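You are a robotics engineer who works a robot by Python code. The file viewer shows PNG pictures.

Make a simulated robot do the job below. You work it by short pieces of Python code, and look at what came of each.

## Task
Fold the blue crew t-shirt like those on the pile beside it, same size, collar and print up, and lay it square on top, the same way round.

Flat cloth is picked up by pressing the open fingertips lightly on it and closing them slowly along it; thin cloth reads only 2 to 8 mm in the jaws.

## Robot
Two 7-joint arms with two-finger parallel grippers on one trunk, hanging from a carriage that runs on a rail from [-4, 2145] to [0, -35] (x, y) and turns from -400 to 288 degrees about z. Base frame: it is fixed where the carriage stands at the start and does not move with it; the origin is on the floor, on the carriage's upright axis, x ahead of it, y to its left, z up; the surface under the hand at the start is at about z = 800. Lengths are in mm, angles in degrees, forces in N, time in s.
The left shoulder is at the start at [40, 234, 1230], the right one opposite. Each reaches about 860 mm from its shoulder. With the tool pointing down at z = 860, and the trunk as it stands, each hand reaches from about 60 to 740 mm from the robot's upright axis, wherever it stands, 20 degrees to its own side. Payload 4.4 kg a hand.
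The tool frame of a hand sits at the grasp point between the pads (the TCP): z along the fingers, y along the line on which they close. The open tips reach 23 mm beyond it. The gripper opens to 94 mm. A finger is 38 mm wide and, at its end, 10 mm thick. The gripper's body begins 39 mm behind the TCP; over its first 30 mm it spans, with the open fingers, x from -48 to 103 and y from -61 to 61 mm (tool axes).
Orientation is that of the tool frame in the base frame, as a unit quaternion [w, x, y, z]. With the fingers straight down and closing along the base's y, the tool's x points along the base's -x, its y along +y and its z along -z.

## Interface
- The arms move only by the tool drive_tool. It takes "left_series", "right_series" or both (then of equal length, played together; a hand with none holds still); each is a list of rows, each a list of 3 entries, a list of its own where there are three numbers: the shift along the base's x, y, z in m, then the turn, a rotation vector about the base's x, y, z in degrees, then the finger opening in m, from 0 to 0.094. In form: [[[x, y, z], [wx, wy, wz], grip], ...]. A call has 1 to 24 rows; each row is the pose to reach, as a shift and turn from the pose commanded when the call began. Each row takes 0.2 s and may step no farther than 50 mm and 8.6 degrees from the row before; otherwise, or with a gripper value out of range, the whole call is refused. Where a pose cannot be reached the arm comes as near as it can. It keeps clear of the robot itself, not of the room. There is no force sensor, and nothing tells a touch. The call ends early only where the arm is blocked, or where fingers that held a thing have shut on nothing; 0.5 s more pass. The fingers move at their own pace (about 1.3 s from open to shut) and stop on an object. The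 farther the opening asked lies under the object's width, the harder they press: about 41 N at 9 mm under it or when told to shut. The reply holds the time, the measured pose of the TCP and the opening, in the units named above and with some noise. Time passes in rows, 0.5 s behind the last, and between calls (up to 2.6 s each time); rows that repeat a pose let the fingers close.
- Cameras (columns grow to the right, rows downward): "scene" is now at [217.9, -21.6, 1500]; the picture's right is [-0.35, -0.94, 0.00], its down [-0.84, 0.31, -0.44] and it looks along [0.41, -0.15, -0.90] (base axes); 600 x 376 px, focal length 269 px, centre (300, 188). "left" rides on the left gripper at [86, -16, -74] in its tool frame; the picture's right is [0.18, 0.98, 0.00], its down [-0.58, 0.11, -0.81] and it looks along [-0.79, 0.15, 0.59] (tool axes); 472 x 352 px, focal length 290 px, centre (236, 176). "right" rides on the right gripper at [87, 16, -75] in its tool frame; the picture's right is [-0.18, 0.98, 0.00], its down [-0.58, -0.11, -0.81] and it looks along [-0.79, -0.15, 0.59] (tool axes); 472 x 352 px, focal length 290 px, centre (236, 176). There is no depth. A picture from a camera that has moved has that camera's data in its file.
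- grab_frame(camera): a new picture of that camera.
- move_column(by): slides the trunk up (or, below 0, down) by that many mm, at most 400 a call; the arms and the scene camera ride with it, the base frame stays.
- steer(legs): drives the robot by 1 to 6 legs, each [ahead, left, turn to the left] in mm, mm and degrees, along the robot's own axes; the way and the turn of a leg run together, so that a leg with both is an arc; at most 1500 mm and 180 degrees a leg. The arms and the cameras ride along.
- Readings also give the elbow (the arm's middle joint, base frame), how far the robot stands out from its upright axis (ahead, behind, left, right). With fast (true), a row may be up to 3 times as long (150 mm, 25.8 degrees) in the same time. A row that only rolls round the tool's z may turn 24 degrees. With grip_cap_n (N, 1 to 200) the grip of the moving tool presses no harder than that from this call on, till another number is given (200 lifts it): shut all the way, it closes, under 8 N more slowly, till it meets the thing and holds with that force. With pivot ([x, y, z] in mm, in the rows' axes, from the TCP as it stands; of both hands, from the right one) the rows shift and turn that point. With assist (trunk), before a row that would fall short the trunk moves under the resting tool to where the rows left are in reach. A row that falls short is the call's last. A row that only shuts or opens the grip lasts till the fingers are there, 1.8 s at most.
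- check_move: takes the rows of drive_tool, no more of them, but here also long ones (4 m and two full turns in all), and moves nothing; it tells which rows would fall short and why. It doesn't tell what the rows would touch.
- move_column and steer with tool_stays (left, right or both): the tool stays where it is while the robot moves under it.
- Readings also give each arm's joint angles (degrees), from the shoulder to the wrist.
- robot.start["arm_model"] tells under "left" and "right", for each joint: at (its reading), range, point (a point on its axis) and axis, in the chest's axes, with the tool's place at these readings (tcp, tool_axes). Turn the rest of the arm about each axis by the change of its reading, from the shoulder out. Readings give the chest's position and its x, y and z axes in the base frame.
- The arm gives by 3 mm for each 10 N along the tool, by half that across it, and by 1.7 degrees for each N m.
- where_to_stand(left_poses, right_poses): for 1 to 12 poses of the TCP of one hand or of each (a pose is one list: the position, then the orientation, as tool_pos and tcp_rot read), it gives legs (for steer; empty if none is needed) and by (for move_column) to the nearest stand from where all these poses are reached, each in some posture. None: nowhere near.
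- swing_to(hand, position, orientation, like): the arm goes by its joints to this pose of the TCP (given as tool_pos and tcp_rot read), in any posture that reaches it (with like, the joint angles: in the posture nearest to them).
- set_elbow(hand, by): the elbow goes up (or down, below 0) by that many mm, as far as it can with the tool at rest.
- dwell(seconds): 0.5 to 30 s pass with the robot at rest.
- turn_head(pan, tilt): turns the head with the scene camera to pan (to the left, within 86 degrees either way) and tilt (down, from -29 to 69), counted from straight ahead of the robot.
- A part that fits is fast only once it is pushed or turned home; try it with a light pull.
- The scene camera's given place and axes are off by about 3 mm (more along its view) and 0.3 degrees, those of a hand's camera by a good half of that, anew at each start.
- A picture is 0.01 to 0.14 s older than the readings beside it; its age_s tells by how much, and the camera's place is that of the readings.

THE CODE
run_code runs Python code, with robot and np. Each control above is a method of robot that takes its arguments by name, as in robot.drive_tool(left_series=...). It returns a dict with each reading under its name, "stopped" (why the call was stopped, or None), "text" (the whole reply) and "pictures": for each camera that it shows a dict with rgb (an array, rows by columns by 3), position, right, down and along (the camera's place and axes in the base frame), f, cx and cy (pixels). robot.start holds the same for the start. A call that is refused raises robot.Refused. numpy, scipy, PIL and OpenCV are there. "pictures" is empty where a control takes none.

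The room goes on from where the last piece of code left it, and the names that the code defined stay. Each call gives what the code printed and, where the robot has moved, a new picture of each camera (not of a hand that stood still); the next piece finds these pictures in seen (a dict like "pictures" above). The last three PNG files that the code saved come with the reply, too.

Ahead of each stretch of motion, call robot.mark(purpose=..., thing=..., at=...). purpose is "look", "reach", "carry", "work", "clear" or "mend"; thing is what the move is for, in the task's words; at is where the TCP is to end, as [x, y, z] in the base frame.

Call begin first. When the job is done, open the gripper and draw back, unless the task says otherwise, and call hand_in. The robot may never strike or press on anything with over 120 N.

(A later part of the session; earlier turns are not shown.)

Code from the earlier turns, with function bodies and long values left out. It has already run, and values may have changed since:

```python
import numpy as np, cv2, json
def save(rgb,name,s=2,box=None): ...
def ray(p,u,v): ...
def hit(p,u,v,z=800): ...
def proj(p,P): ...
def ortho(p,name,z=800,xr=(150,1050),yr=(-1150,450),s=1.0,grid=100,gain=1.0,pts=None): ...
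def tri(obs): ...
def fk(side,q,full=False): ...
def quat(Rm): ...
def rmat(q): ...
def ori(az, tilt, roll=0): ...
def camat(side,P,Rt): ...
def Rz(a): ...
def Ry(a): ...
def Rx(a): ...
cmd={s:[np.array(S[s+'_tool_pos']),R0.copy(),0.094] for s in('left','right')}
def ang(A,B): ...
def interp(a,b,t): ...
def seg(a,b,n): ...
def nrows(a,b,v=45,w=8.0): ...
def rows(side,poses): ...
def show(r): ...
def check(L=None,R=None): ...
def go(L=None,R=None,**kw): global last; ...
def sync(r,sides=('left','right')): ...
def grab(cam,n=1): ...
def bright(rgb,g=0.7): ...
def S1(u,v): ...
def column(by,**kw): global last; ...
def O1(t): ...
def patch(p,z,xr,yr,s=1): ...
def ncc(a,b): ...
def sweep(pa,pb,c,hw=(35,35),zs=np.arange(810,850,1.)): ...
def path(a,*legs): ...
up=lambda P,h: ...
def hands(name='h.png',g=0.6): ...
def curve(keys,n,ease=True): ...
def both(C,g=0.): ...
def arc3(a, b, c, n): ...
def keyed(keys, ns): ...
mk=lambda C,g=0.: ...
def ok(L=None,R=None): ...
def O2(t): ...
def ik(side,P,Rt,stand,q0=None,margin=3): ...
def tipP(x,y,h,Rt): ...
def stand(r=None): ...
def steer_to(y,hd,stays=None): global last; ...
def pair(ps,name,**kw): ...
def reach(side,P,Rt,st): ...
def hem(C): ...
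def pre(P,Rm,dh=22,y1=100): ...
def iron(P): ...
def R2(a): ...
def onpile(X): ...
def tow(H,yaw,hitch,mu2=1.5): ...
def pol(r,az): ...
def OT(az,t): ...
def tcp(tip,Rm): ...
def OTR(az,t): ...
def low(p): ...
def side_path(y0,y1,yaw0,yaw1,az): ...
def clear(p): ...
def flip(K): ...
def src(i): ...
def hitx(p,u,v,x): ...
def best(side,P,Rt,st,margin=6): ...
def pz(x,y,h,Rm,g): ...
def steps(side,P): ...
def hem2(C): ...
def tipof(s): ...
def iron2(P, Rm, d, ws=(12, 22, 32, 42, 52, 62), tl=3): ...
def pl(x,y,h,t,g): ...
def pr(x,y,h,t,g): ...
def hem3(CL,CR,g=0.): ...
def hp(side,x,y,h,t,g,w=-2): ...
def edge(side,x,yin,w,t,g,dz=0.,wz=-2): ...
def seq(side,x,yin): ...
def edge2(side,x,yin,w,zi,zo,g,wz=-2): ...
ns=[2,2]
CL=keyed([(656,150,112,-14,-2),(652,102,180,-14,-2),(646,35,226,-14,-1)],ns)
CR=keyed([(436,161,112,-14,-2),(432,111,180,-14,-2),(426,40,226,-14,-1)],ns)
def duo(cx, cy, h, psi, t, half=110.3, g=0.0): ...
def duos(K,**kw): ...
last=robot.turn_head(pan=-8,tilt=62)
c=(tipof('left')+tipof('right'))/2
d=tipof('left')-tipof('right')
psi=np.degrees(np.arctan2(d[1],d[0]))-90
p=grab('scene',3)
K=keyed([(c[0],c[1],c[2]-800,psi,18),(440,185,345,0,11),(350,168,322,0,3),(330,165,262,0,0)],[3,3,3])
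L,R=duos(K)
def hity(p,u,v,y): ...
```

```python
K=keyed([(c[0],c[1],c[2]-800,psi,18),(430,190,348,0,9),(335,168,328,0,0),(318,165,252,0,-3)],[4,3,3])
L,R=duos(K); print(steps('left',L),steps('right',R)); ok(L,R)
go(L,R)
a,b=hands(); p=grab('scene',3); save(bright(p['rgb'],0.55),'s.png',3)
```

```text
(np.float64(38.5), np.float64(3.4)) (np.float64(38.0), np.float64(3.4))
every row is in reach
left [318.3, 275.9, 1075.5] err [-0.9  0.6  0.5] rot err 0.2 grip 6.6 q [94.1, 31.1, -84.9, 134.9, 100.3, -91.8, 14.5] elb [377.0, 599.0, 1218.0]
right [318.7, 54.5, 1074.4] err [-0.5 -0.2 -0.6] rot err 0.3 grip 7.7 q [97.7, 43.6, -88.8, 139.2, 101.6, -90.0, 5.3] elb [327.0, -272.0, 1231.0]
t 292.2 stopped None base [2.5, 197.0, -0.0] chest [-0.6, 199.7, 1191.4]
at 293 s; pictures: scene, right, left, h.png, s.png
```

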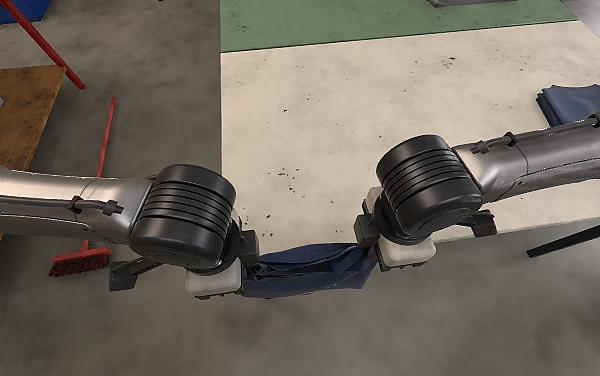

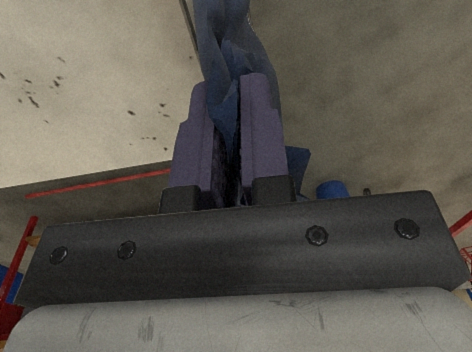

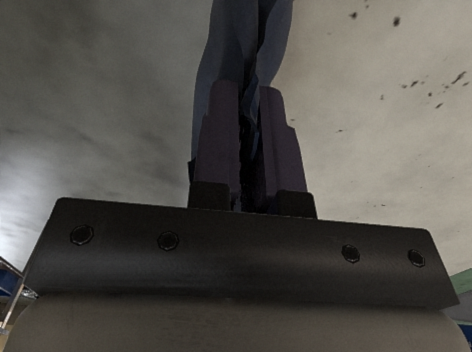

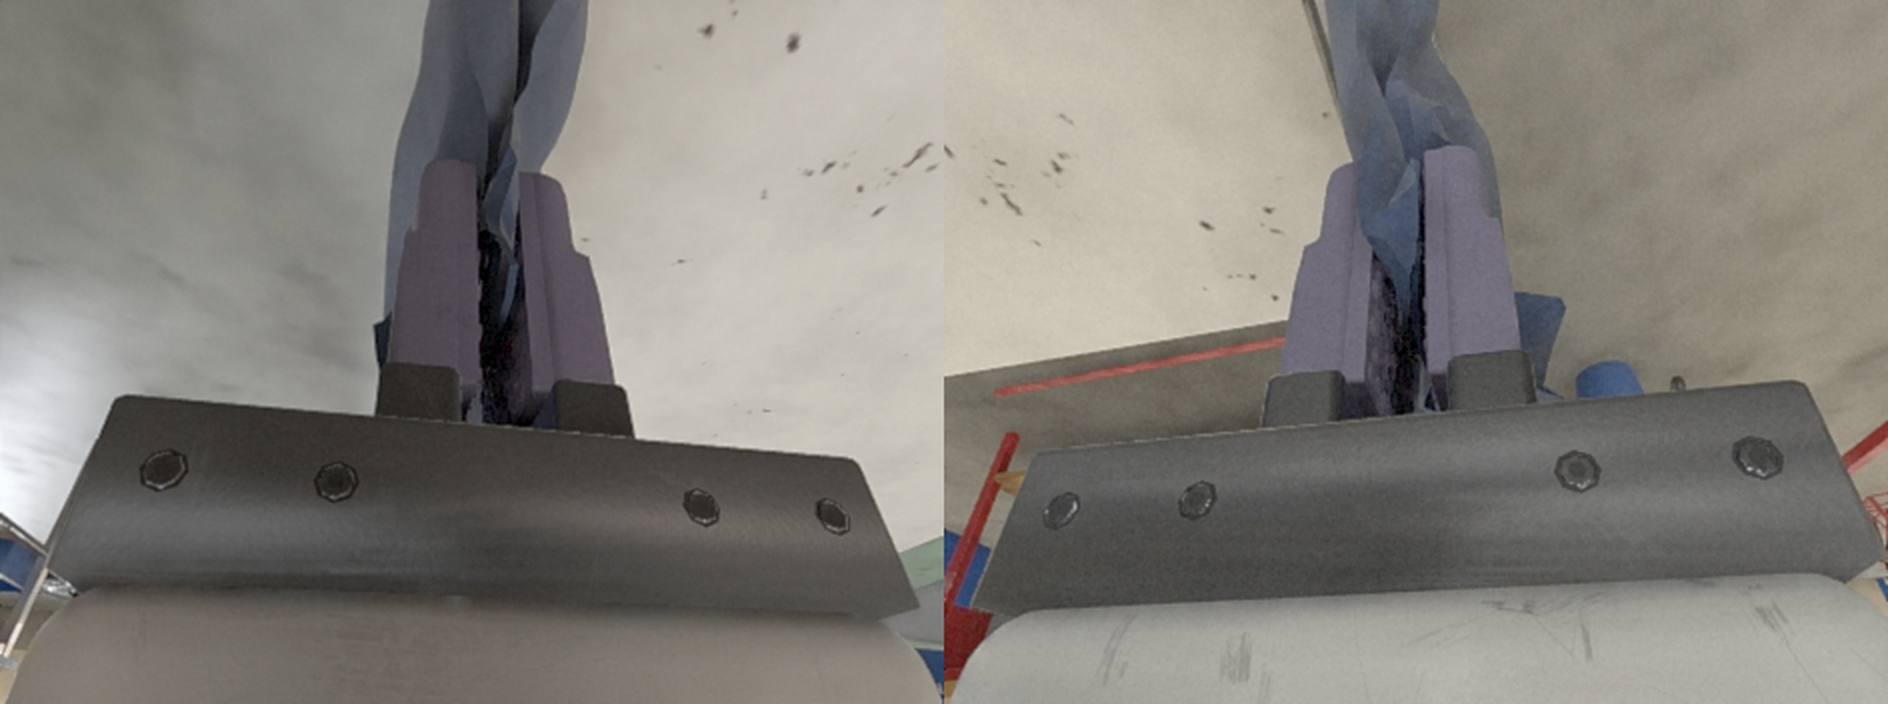

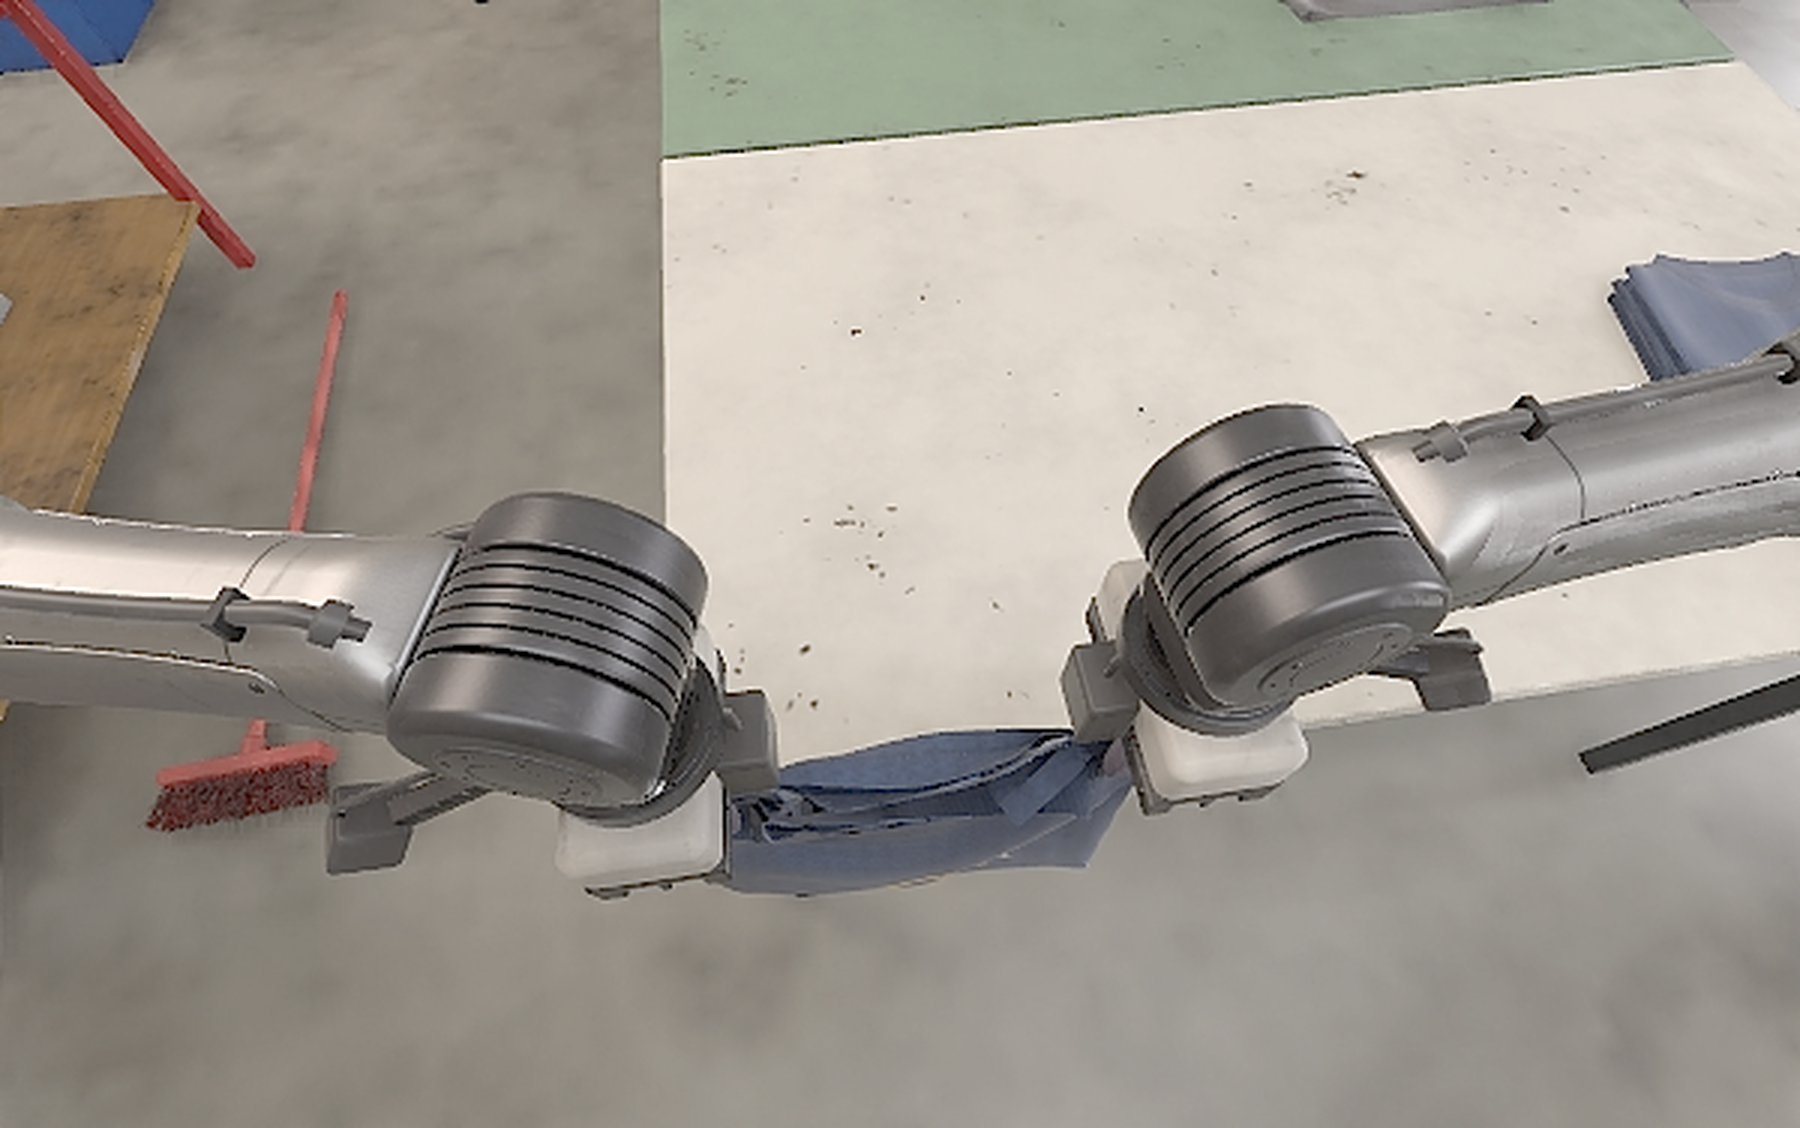

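```python
K=keyed([(318,165,252,0,-3),(398,165,244,0,-4),(478,165,200,0.5,-7),(552,165,122,1,-11),(592,165,62,1.5,-14)],[3,3,3,2])
L,R=duos(K); print(steps('left',L),steps('right',R)); ok(L,R)
robot.mark(purpose='work',thing='blue crew t-shirt',at=[630,55,838])
go(L,R)
a,b=hands(); p=grab('scene',4); save(bright(p['rgb'],0.55),'s.png',3); ortho(p,'o.png',z=810,xr=(280,720),yr=(-50,380),s=2.5,grid=50,gain=1.6);
```

```text
(np.float64(37.2), np.float64(1.6)) (np.float64(37.6), np.float64(1.6))
every row is in reach
left [593.8, 276.1, 884.4] err [-0.9  0.7  0.1] rot err 0.2 grip 6.6 q [77.0, 14.8, -92.3, 62.6, 92.0, -88.5, -40.7] elb [401.0, 498.0, 1107.0]
right [599.7, 55.3, 884.0] err [-0.7  0.4 -0.3] rot err 0.1 grip 7.7 q [79.3, 21.0, -96.5, 64.4, 94.8, -86.8, -48.8] elb [391.0, -142.0, 1121.0]
t 296.5 stopped None base [2.5, 197.0, -0.0] chest [-0.6, 199.7, 1191.3]
at 297 s; pictures: scene, right, left, h.png, s.png, o.png
```

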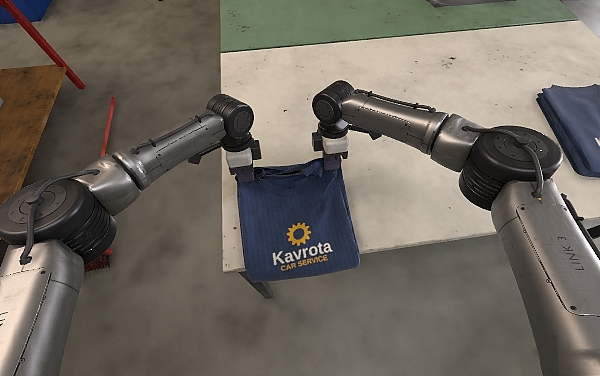

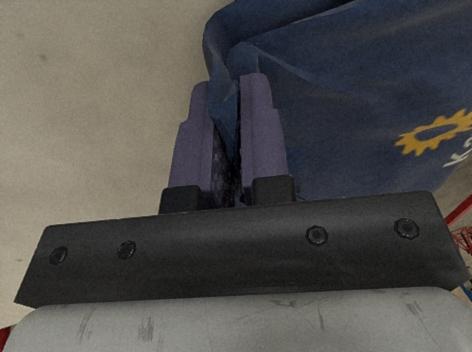

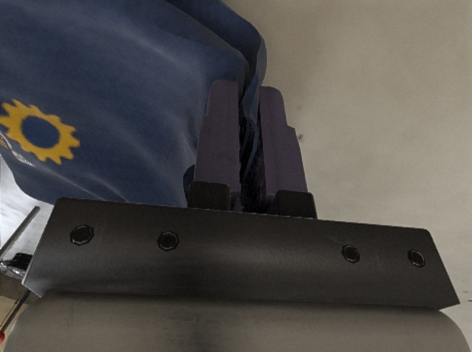

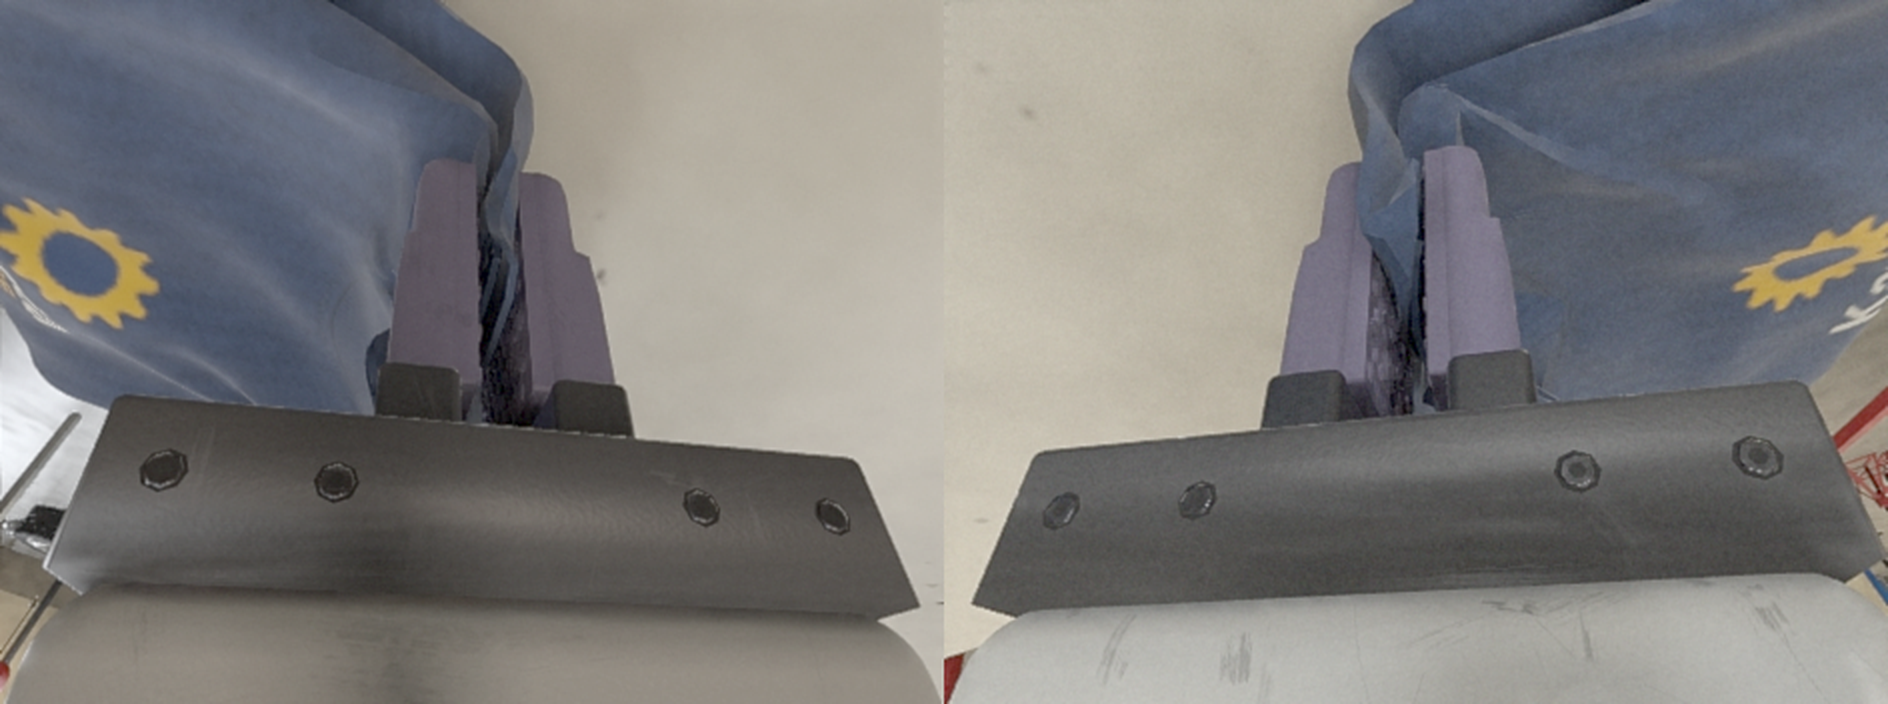

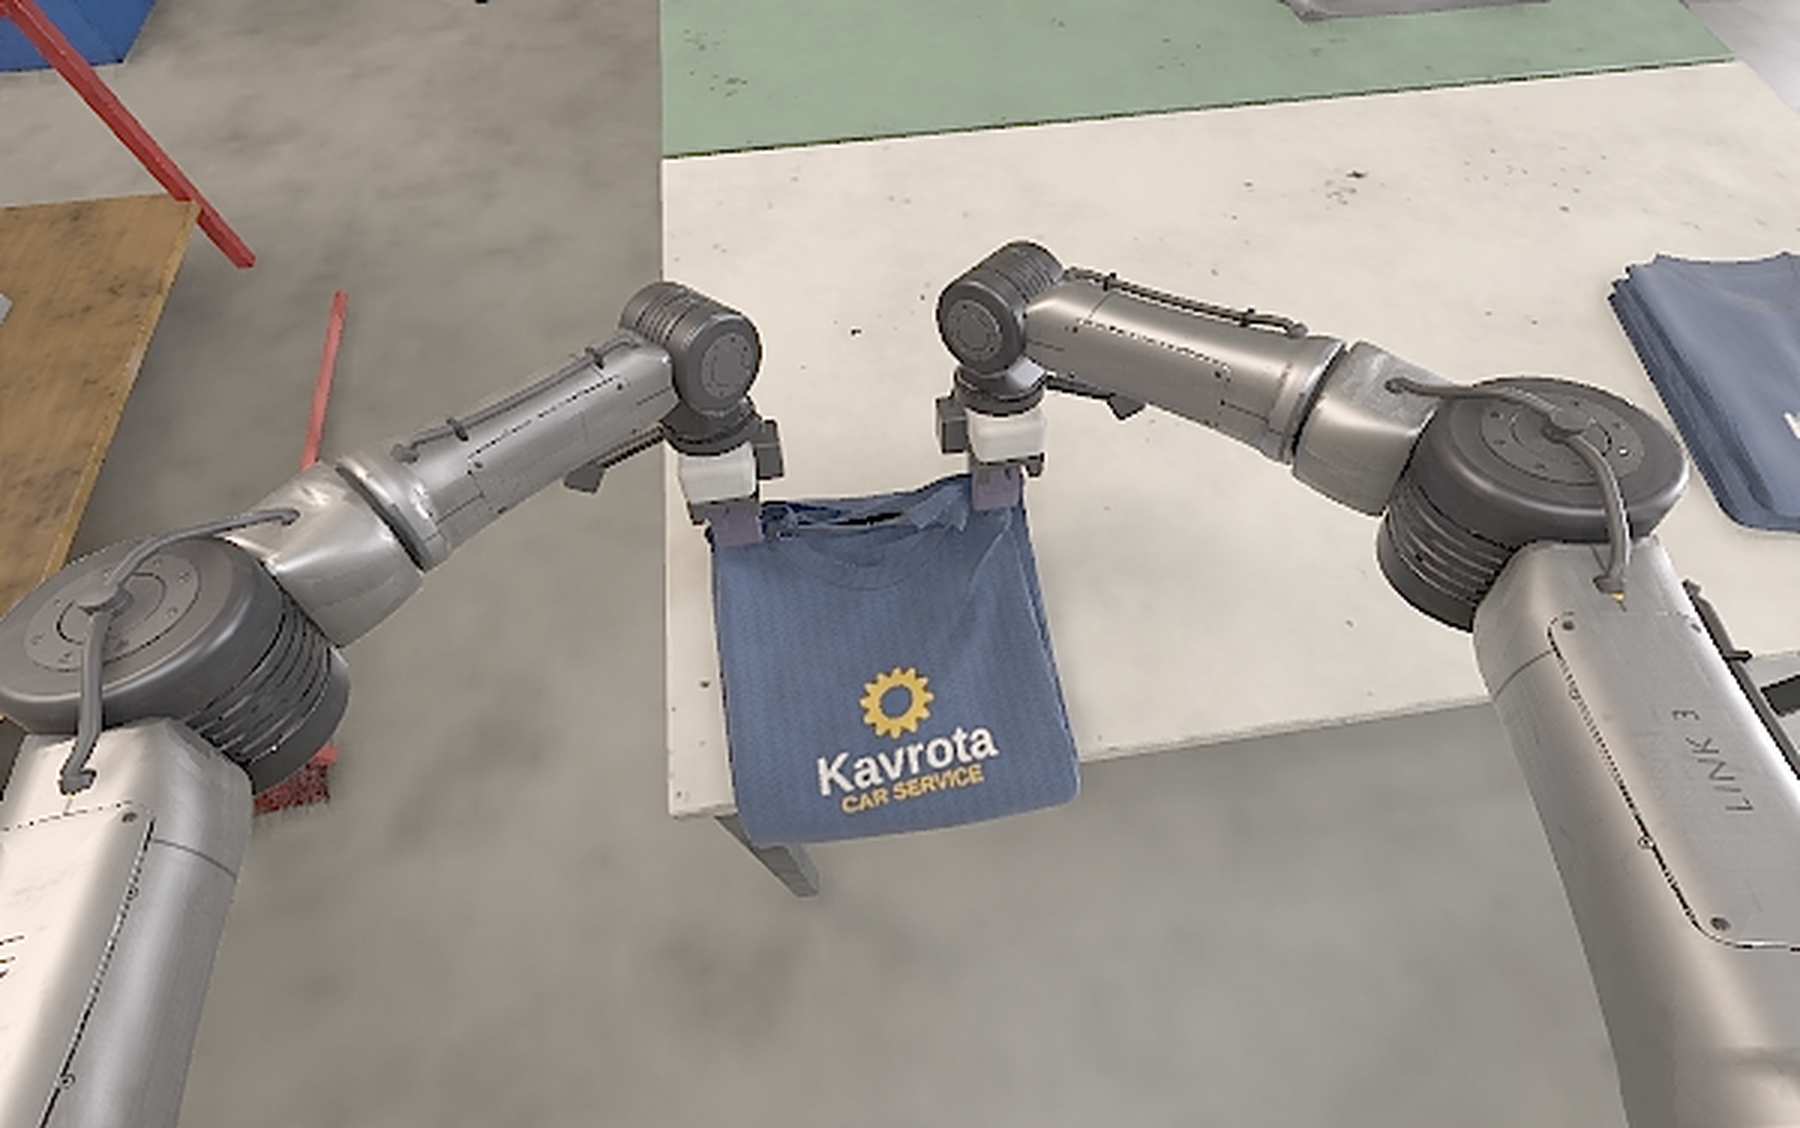

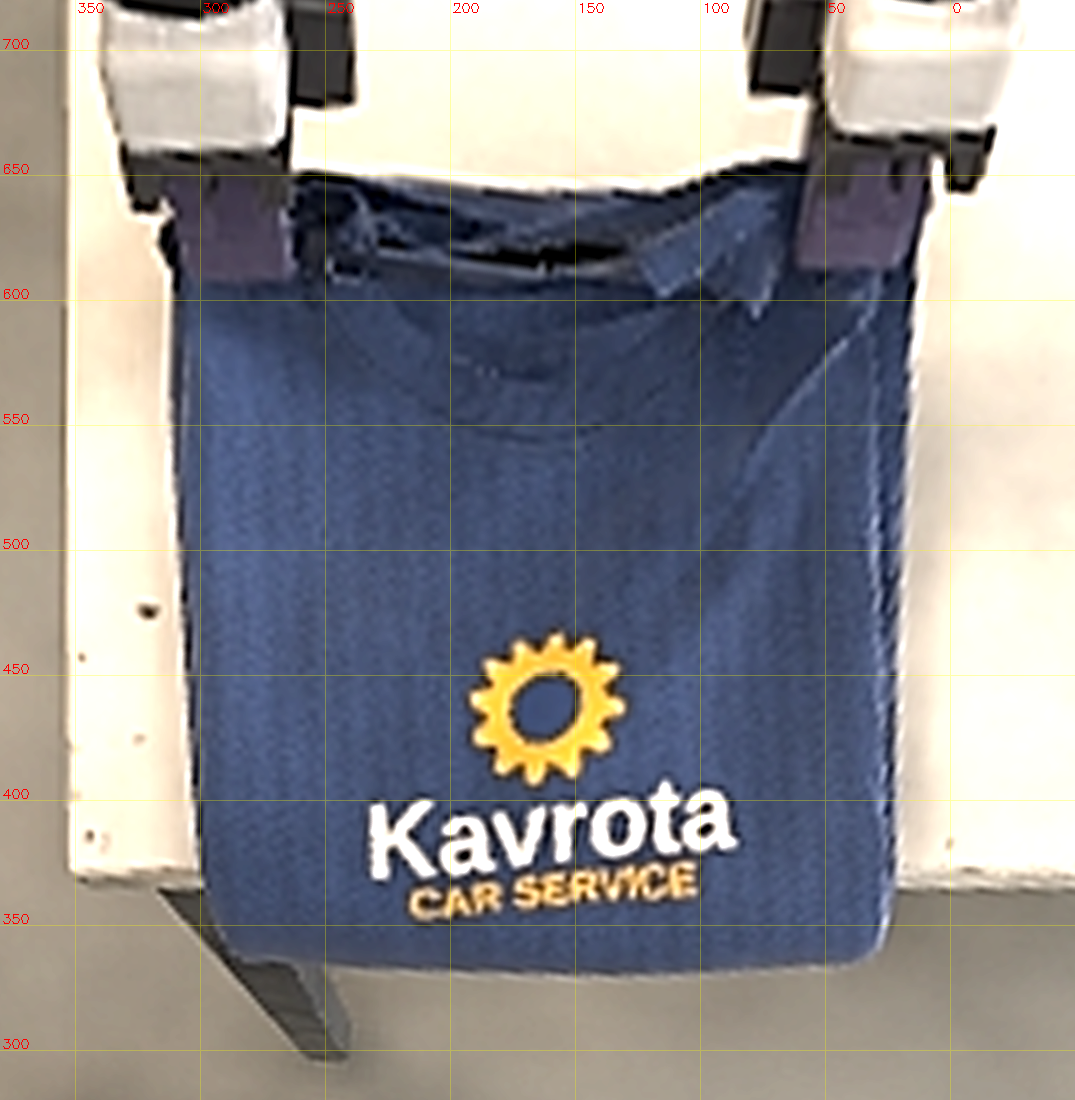

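```python
K=keyed([(592,165,62,1.5,-14),(625,165,38,1,-12),(652,165,22,0,-8)],[2,3])
L,R=duos(K); print(steps('left',L),steps('right',R)); ok(L,R)
go(L,R)
a,b=hands(); p=grab('scene',4); ortho(p,'o.png',z=815,xr=(280,740),yr=(-50,380),s=2.5,grid=50,gain=1.6);
```

```text
(np.float64(23.0), np.float64(1.5)) (np.float64(22.3), np.float64(1.5))
every row is in reach
left [654.6, 276.1, 845.7] err [-0.6  0.8  0.9] rot err 0.3 grip 6.7 q [74.4, 4.9, -91.9, 38.6, 87.7, -82.4, -55.8] elb [402.0, 433.0, 1089.0]
right [654.7, 54.4, 845.6] err [-0.5 -0.3  0.8] rot err 0.4 grip 7.8 q [75.8, 12.8, -95.6, 44.7, 91.0, -80.8, -58.4] elb [398.0, -89.0, 1097.0]
t 298.4 stopped None base [2.5, 197.0, -0.0] chest [-0.6, 199.7, 1191.3]
at 299 s; pictures: scene, right, left, h.png, o.png
```

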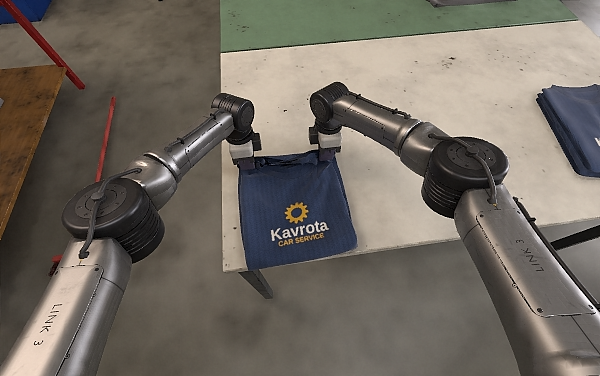

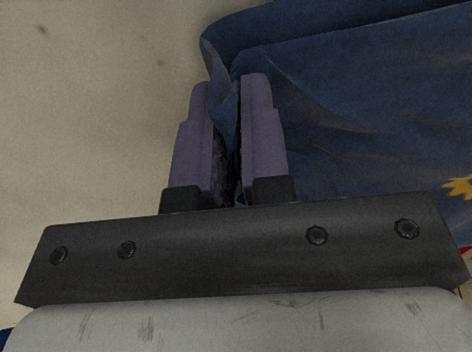

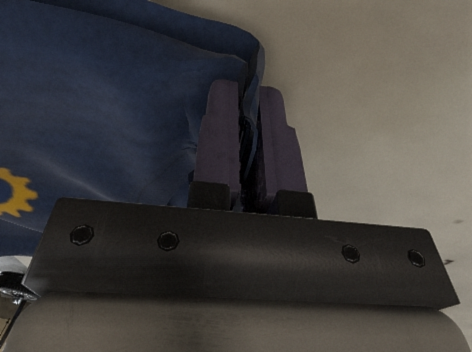

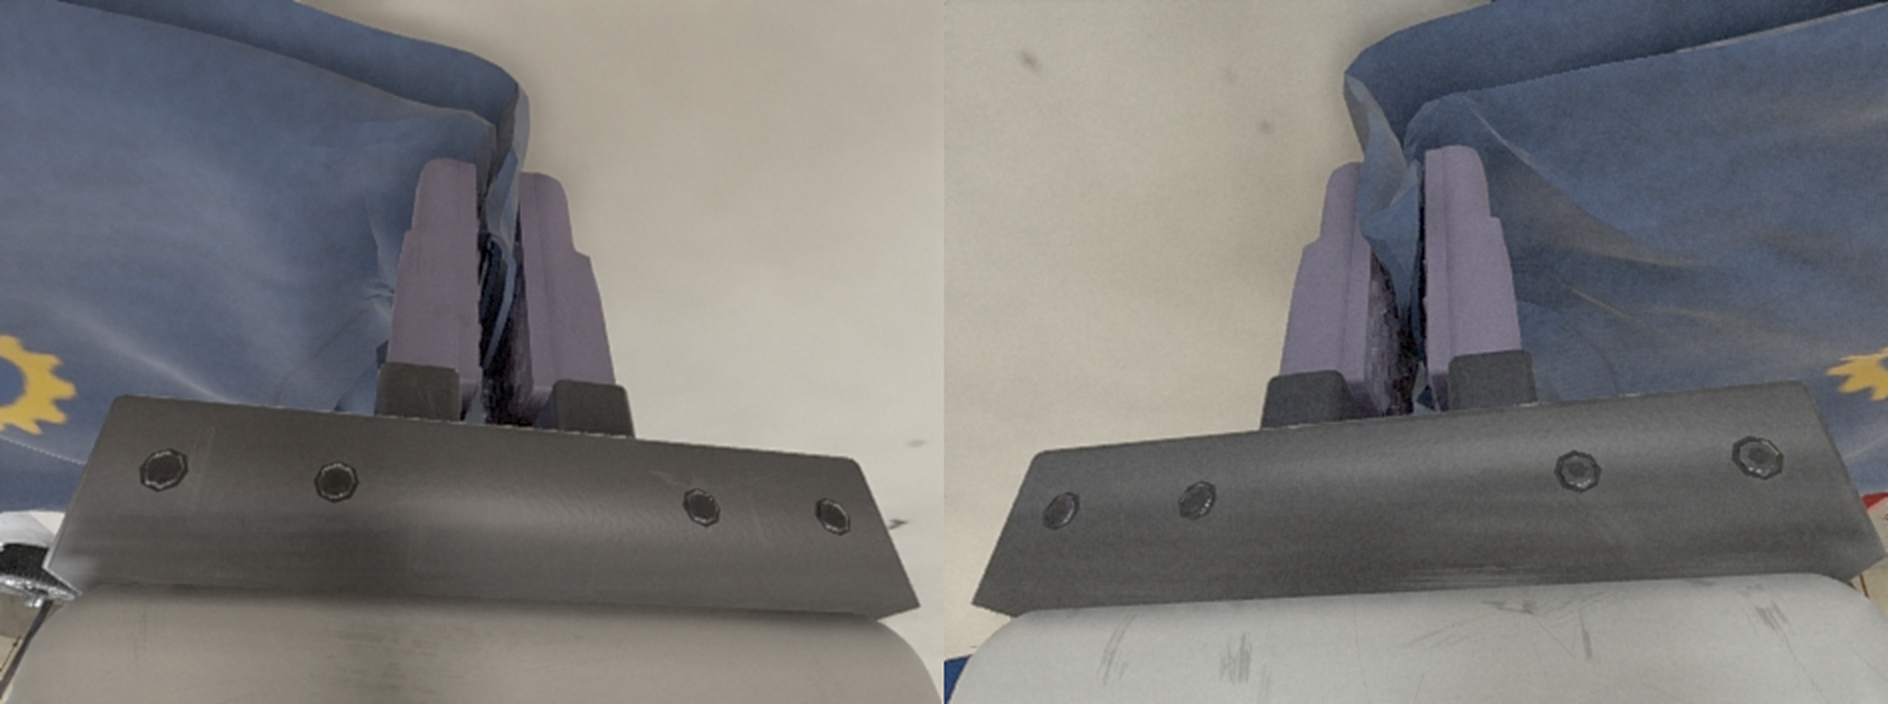

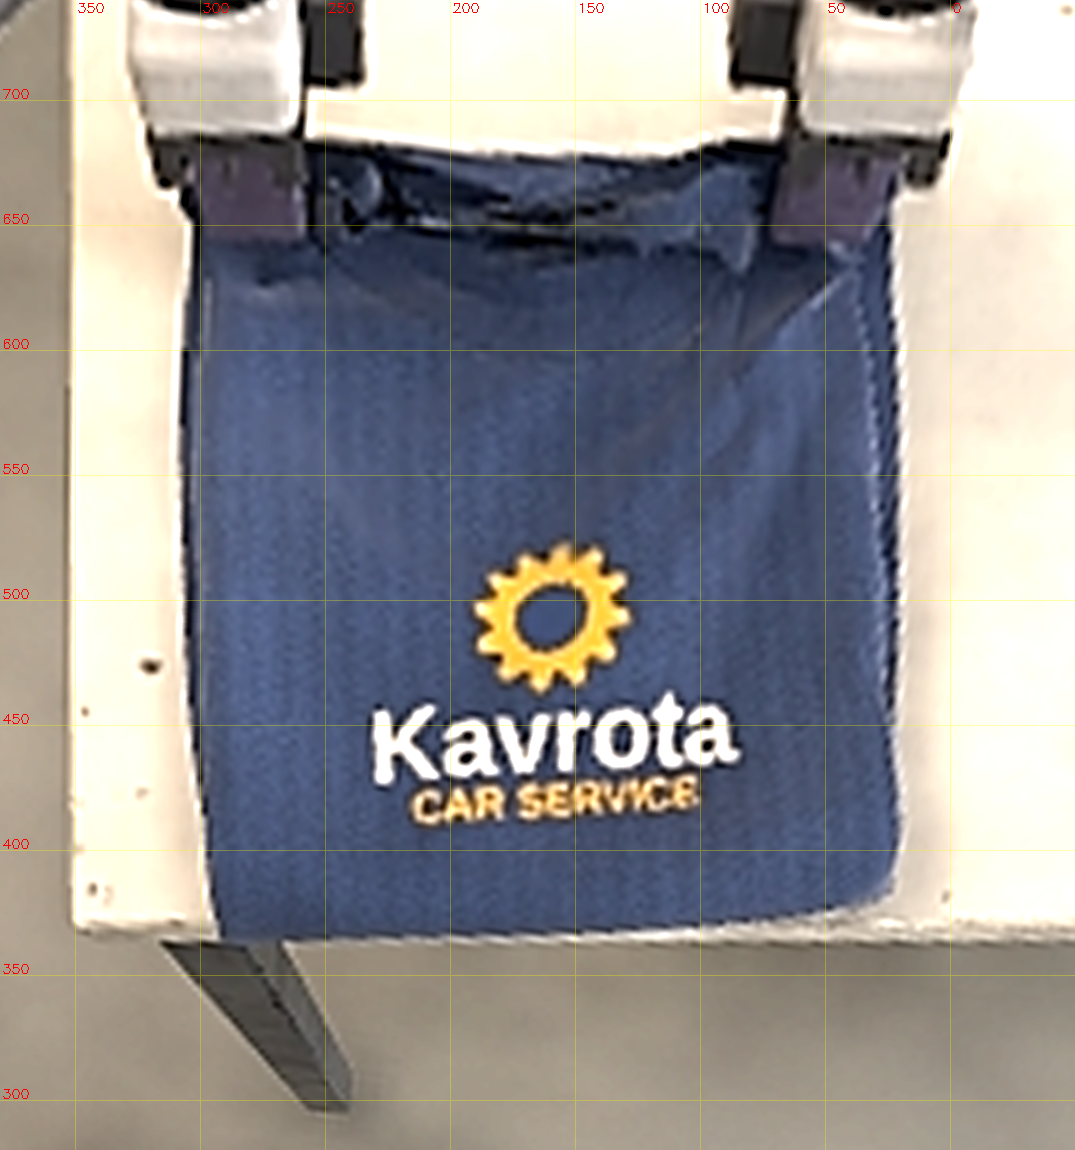

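```python
K=keyed([(652,165,22,0,-8),(644,165,14,-0.5,-11),(622,164,13,-1.5,-15),(601,163,13,-2.5,-18)],[2,2,3])
L,R=duos(K); print(steps('left',L),steps('right',R)); ok(L,R)
robot.mark(purpose='mend',thing='blue crew t-shirt',at=[float(v) for v in R[-1][0]])
go(L,R)
a,b=hands(); p=grab('scene',4); ortho(p,'o.png',z=815,xr=(280,740),yr=(-50,380),s=2.5,grid=50,gain=1.6);
```

```text
(np.float64(10.0), np.float64(2.1)) (np.float64(12.0), np.float64(2.1))
every row is in reach
left [613.5, 273.0, 836.6] err [0.6 0.1 1.7] rot err 0.1 grip 6.7 q [73.3, 6.5, -93.5, 43.4, 92.8, -89.1, -55.1] elb [400.0, 443.0, 1082.0]
right [605.2, 52.5, 837.6] err [1.9 0.  2.7] rot err 0.3 grip 7.7 q [74.8, 17.0, -96.6, 53.7, 96.3, -86.3, -51.7] elb [391.0, -116.0, 1092.0]
t 301.4 stopped None base [2.5, 197.0, -0.0] chest [0.3, 199.5, 1191.9]
at 302 s; pictures: scene, right, left, h.png, o.png
```

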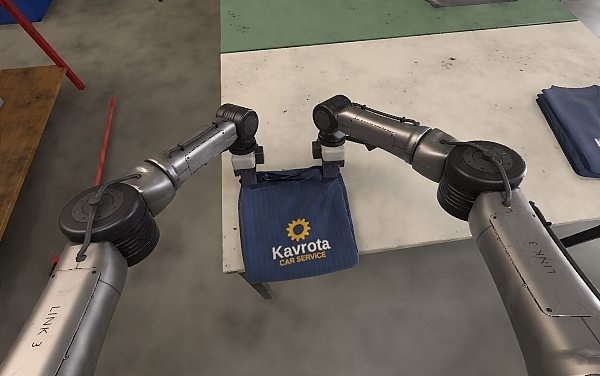

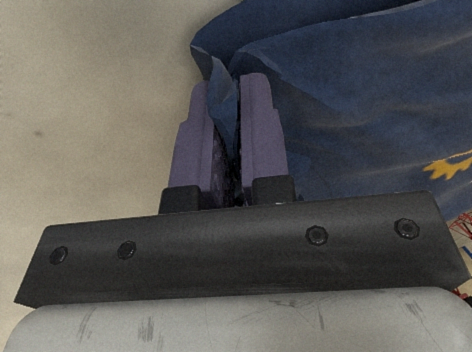

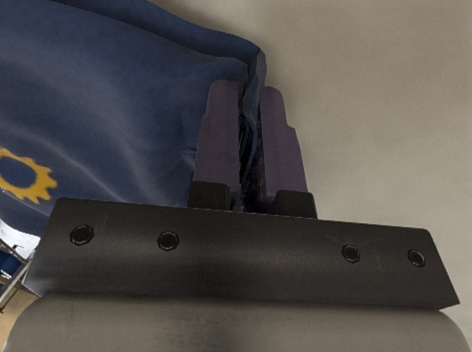

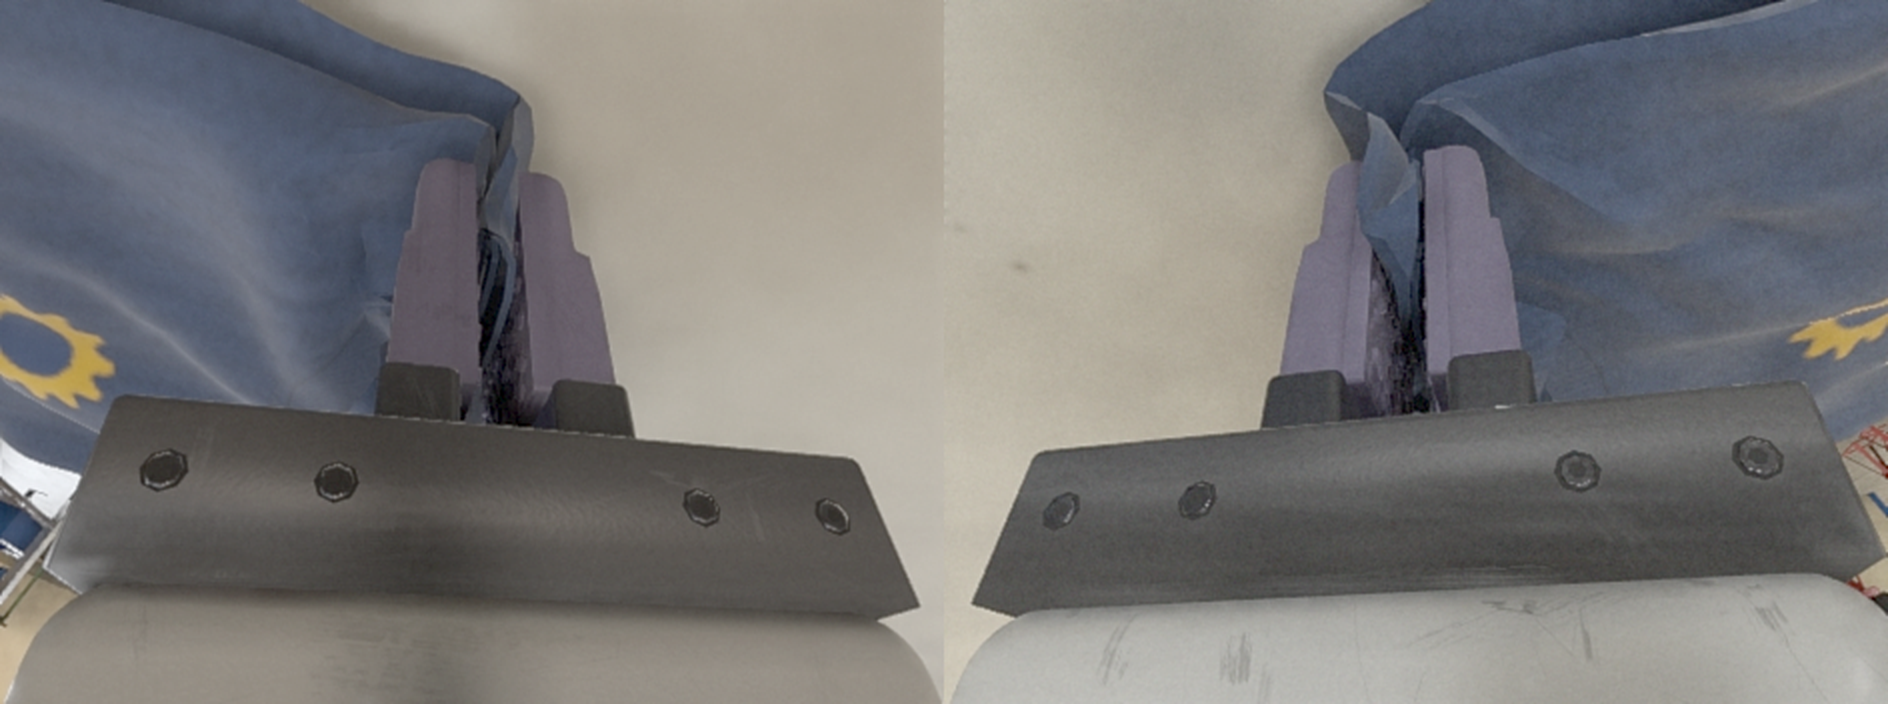

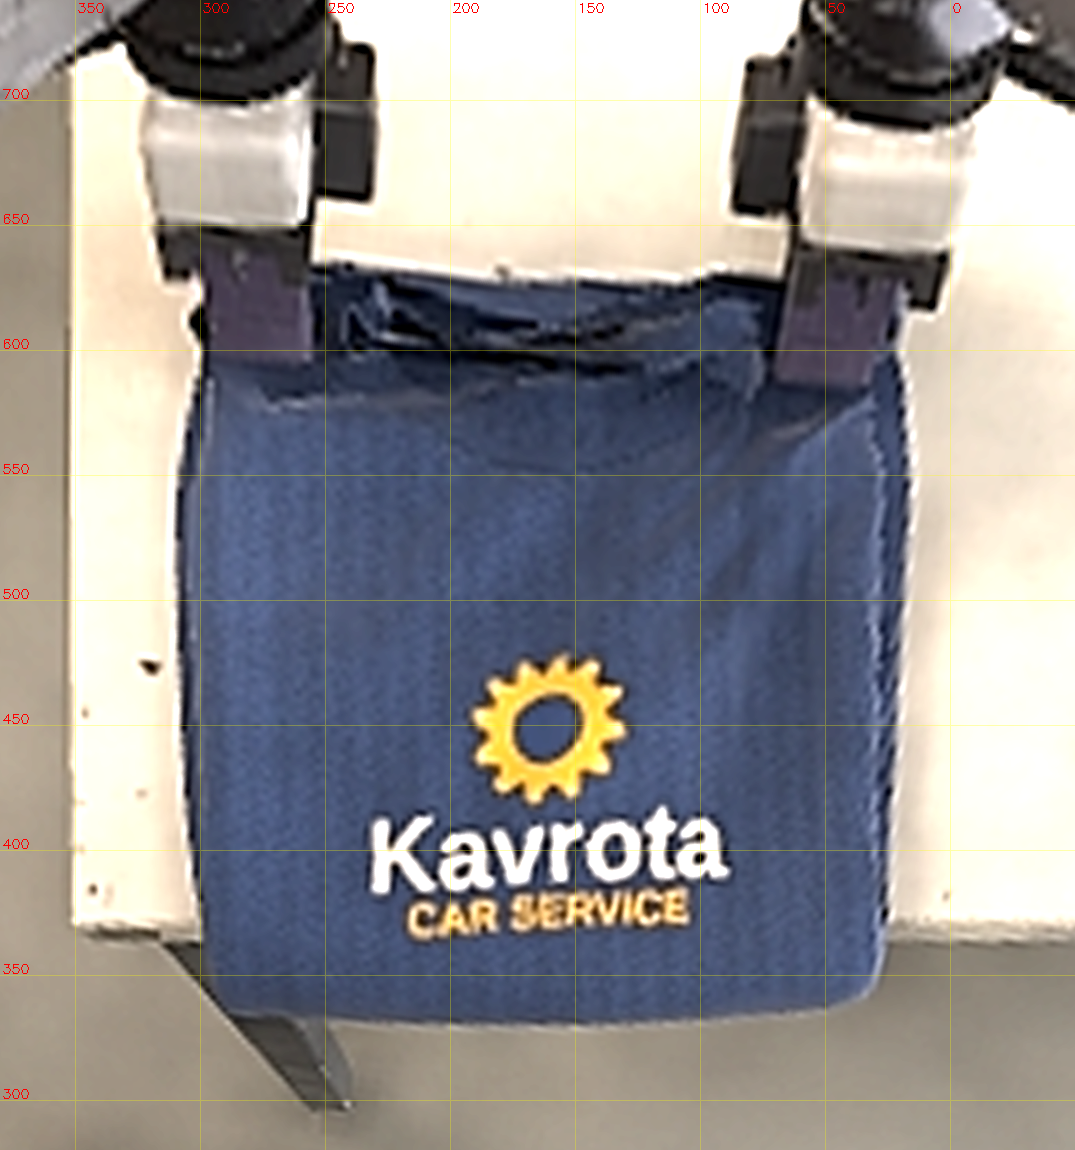

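```python
def rel(side,x,y,y2,x2):
    F=(lambda t:OT(0,t)) if side=='left' else (lambda t:OTR(0,t))
    P=lambda x,y,h,t,g:[tcp((x,y,800+h),F(t)),F(t),g]
    out=[P(x+1,y,15,-17,0.012),P(x+7,y,17,-14,0.026),P(x+14,y,19,-11,0.04),P(x+14,y,40,-8,0.04),P(x+6,y,68,-4,0.04),P(x-18,(y+y2)/2,74,0,0.),P(x2,y2,60,3,0.),P(x2,y2,30,3,0.),P(x2,y2,16,3,0.)]
    Q=tcp((x2,y2,810.3),F(3)); out+=[[Q,F(3),0.]]
    out+=iron2(Q,F(3),[1,0,0],ws=(12,24,36,48,60,72,82),tl=2.6)
    E=out[-1][0]
    out+=[[E+[0,0,-1.5],F(-1),0.082],[E+[2,0,14],F(0),0.082],[E+[-10,0,55],F(0),0.07],[E+[-35,0,90],F(0),0.06]]
    return out
L=rel('left',606,273,263,570); R=rel('right',596,53,62,561)
print(steps('left',L),steps('right',R)); ok(L,R)
robot.mark(purpose='work',thing='blue crew t-shirt',at=[602,62,834])
go(L,R)
a,b=hands(); p=grab('scene',4); ortho(p,'o.png',z=815,xr=(280,740),yr=(-50,380),s=2.5,grid=50,gain=1.6);
```

```text
(np.float64(43.0), np.float64(4.0)) (np.float64(43.0), np.float64(4.0))
every row is in reach
left [573.9, 264.0, 925.5] err [-0.9  1.   0.4] rot err 0.2 grip 60.3 q [81.3, 20.8, -93.8, 82.3, 82.9, -82.0, -27.5] elb [398.0, 536.0, 1136.0]
right [565.3, 61.7, 925.4] err [-0.5 -0.3  0.3] rot err 0.2 grip 59.7 q [84.0, 29.8, -97.9, 88.5, 85.0, -79.1, -30.7] elb [375.0, -196.0, 1152.0]
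t 306.6 stopped None base [2.5, 197.0, -0.0] chest [-0.6, 199.7, 1191.9]
at 307 s; pictures: scene, right, left, h.png, o.png
```

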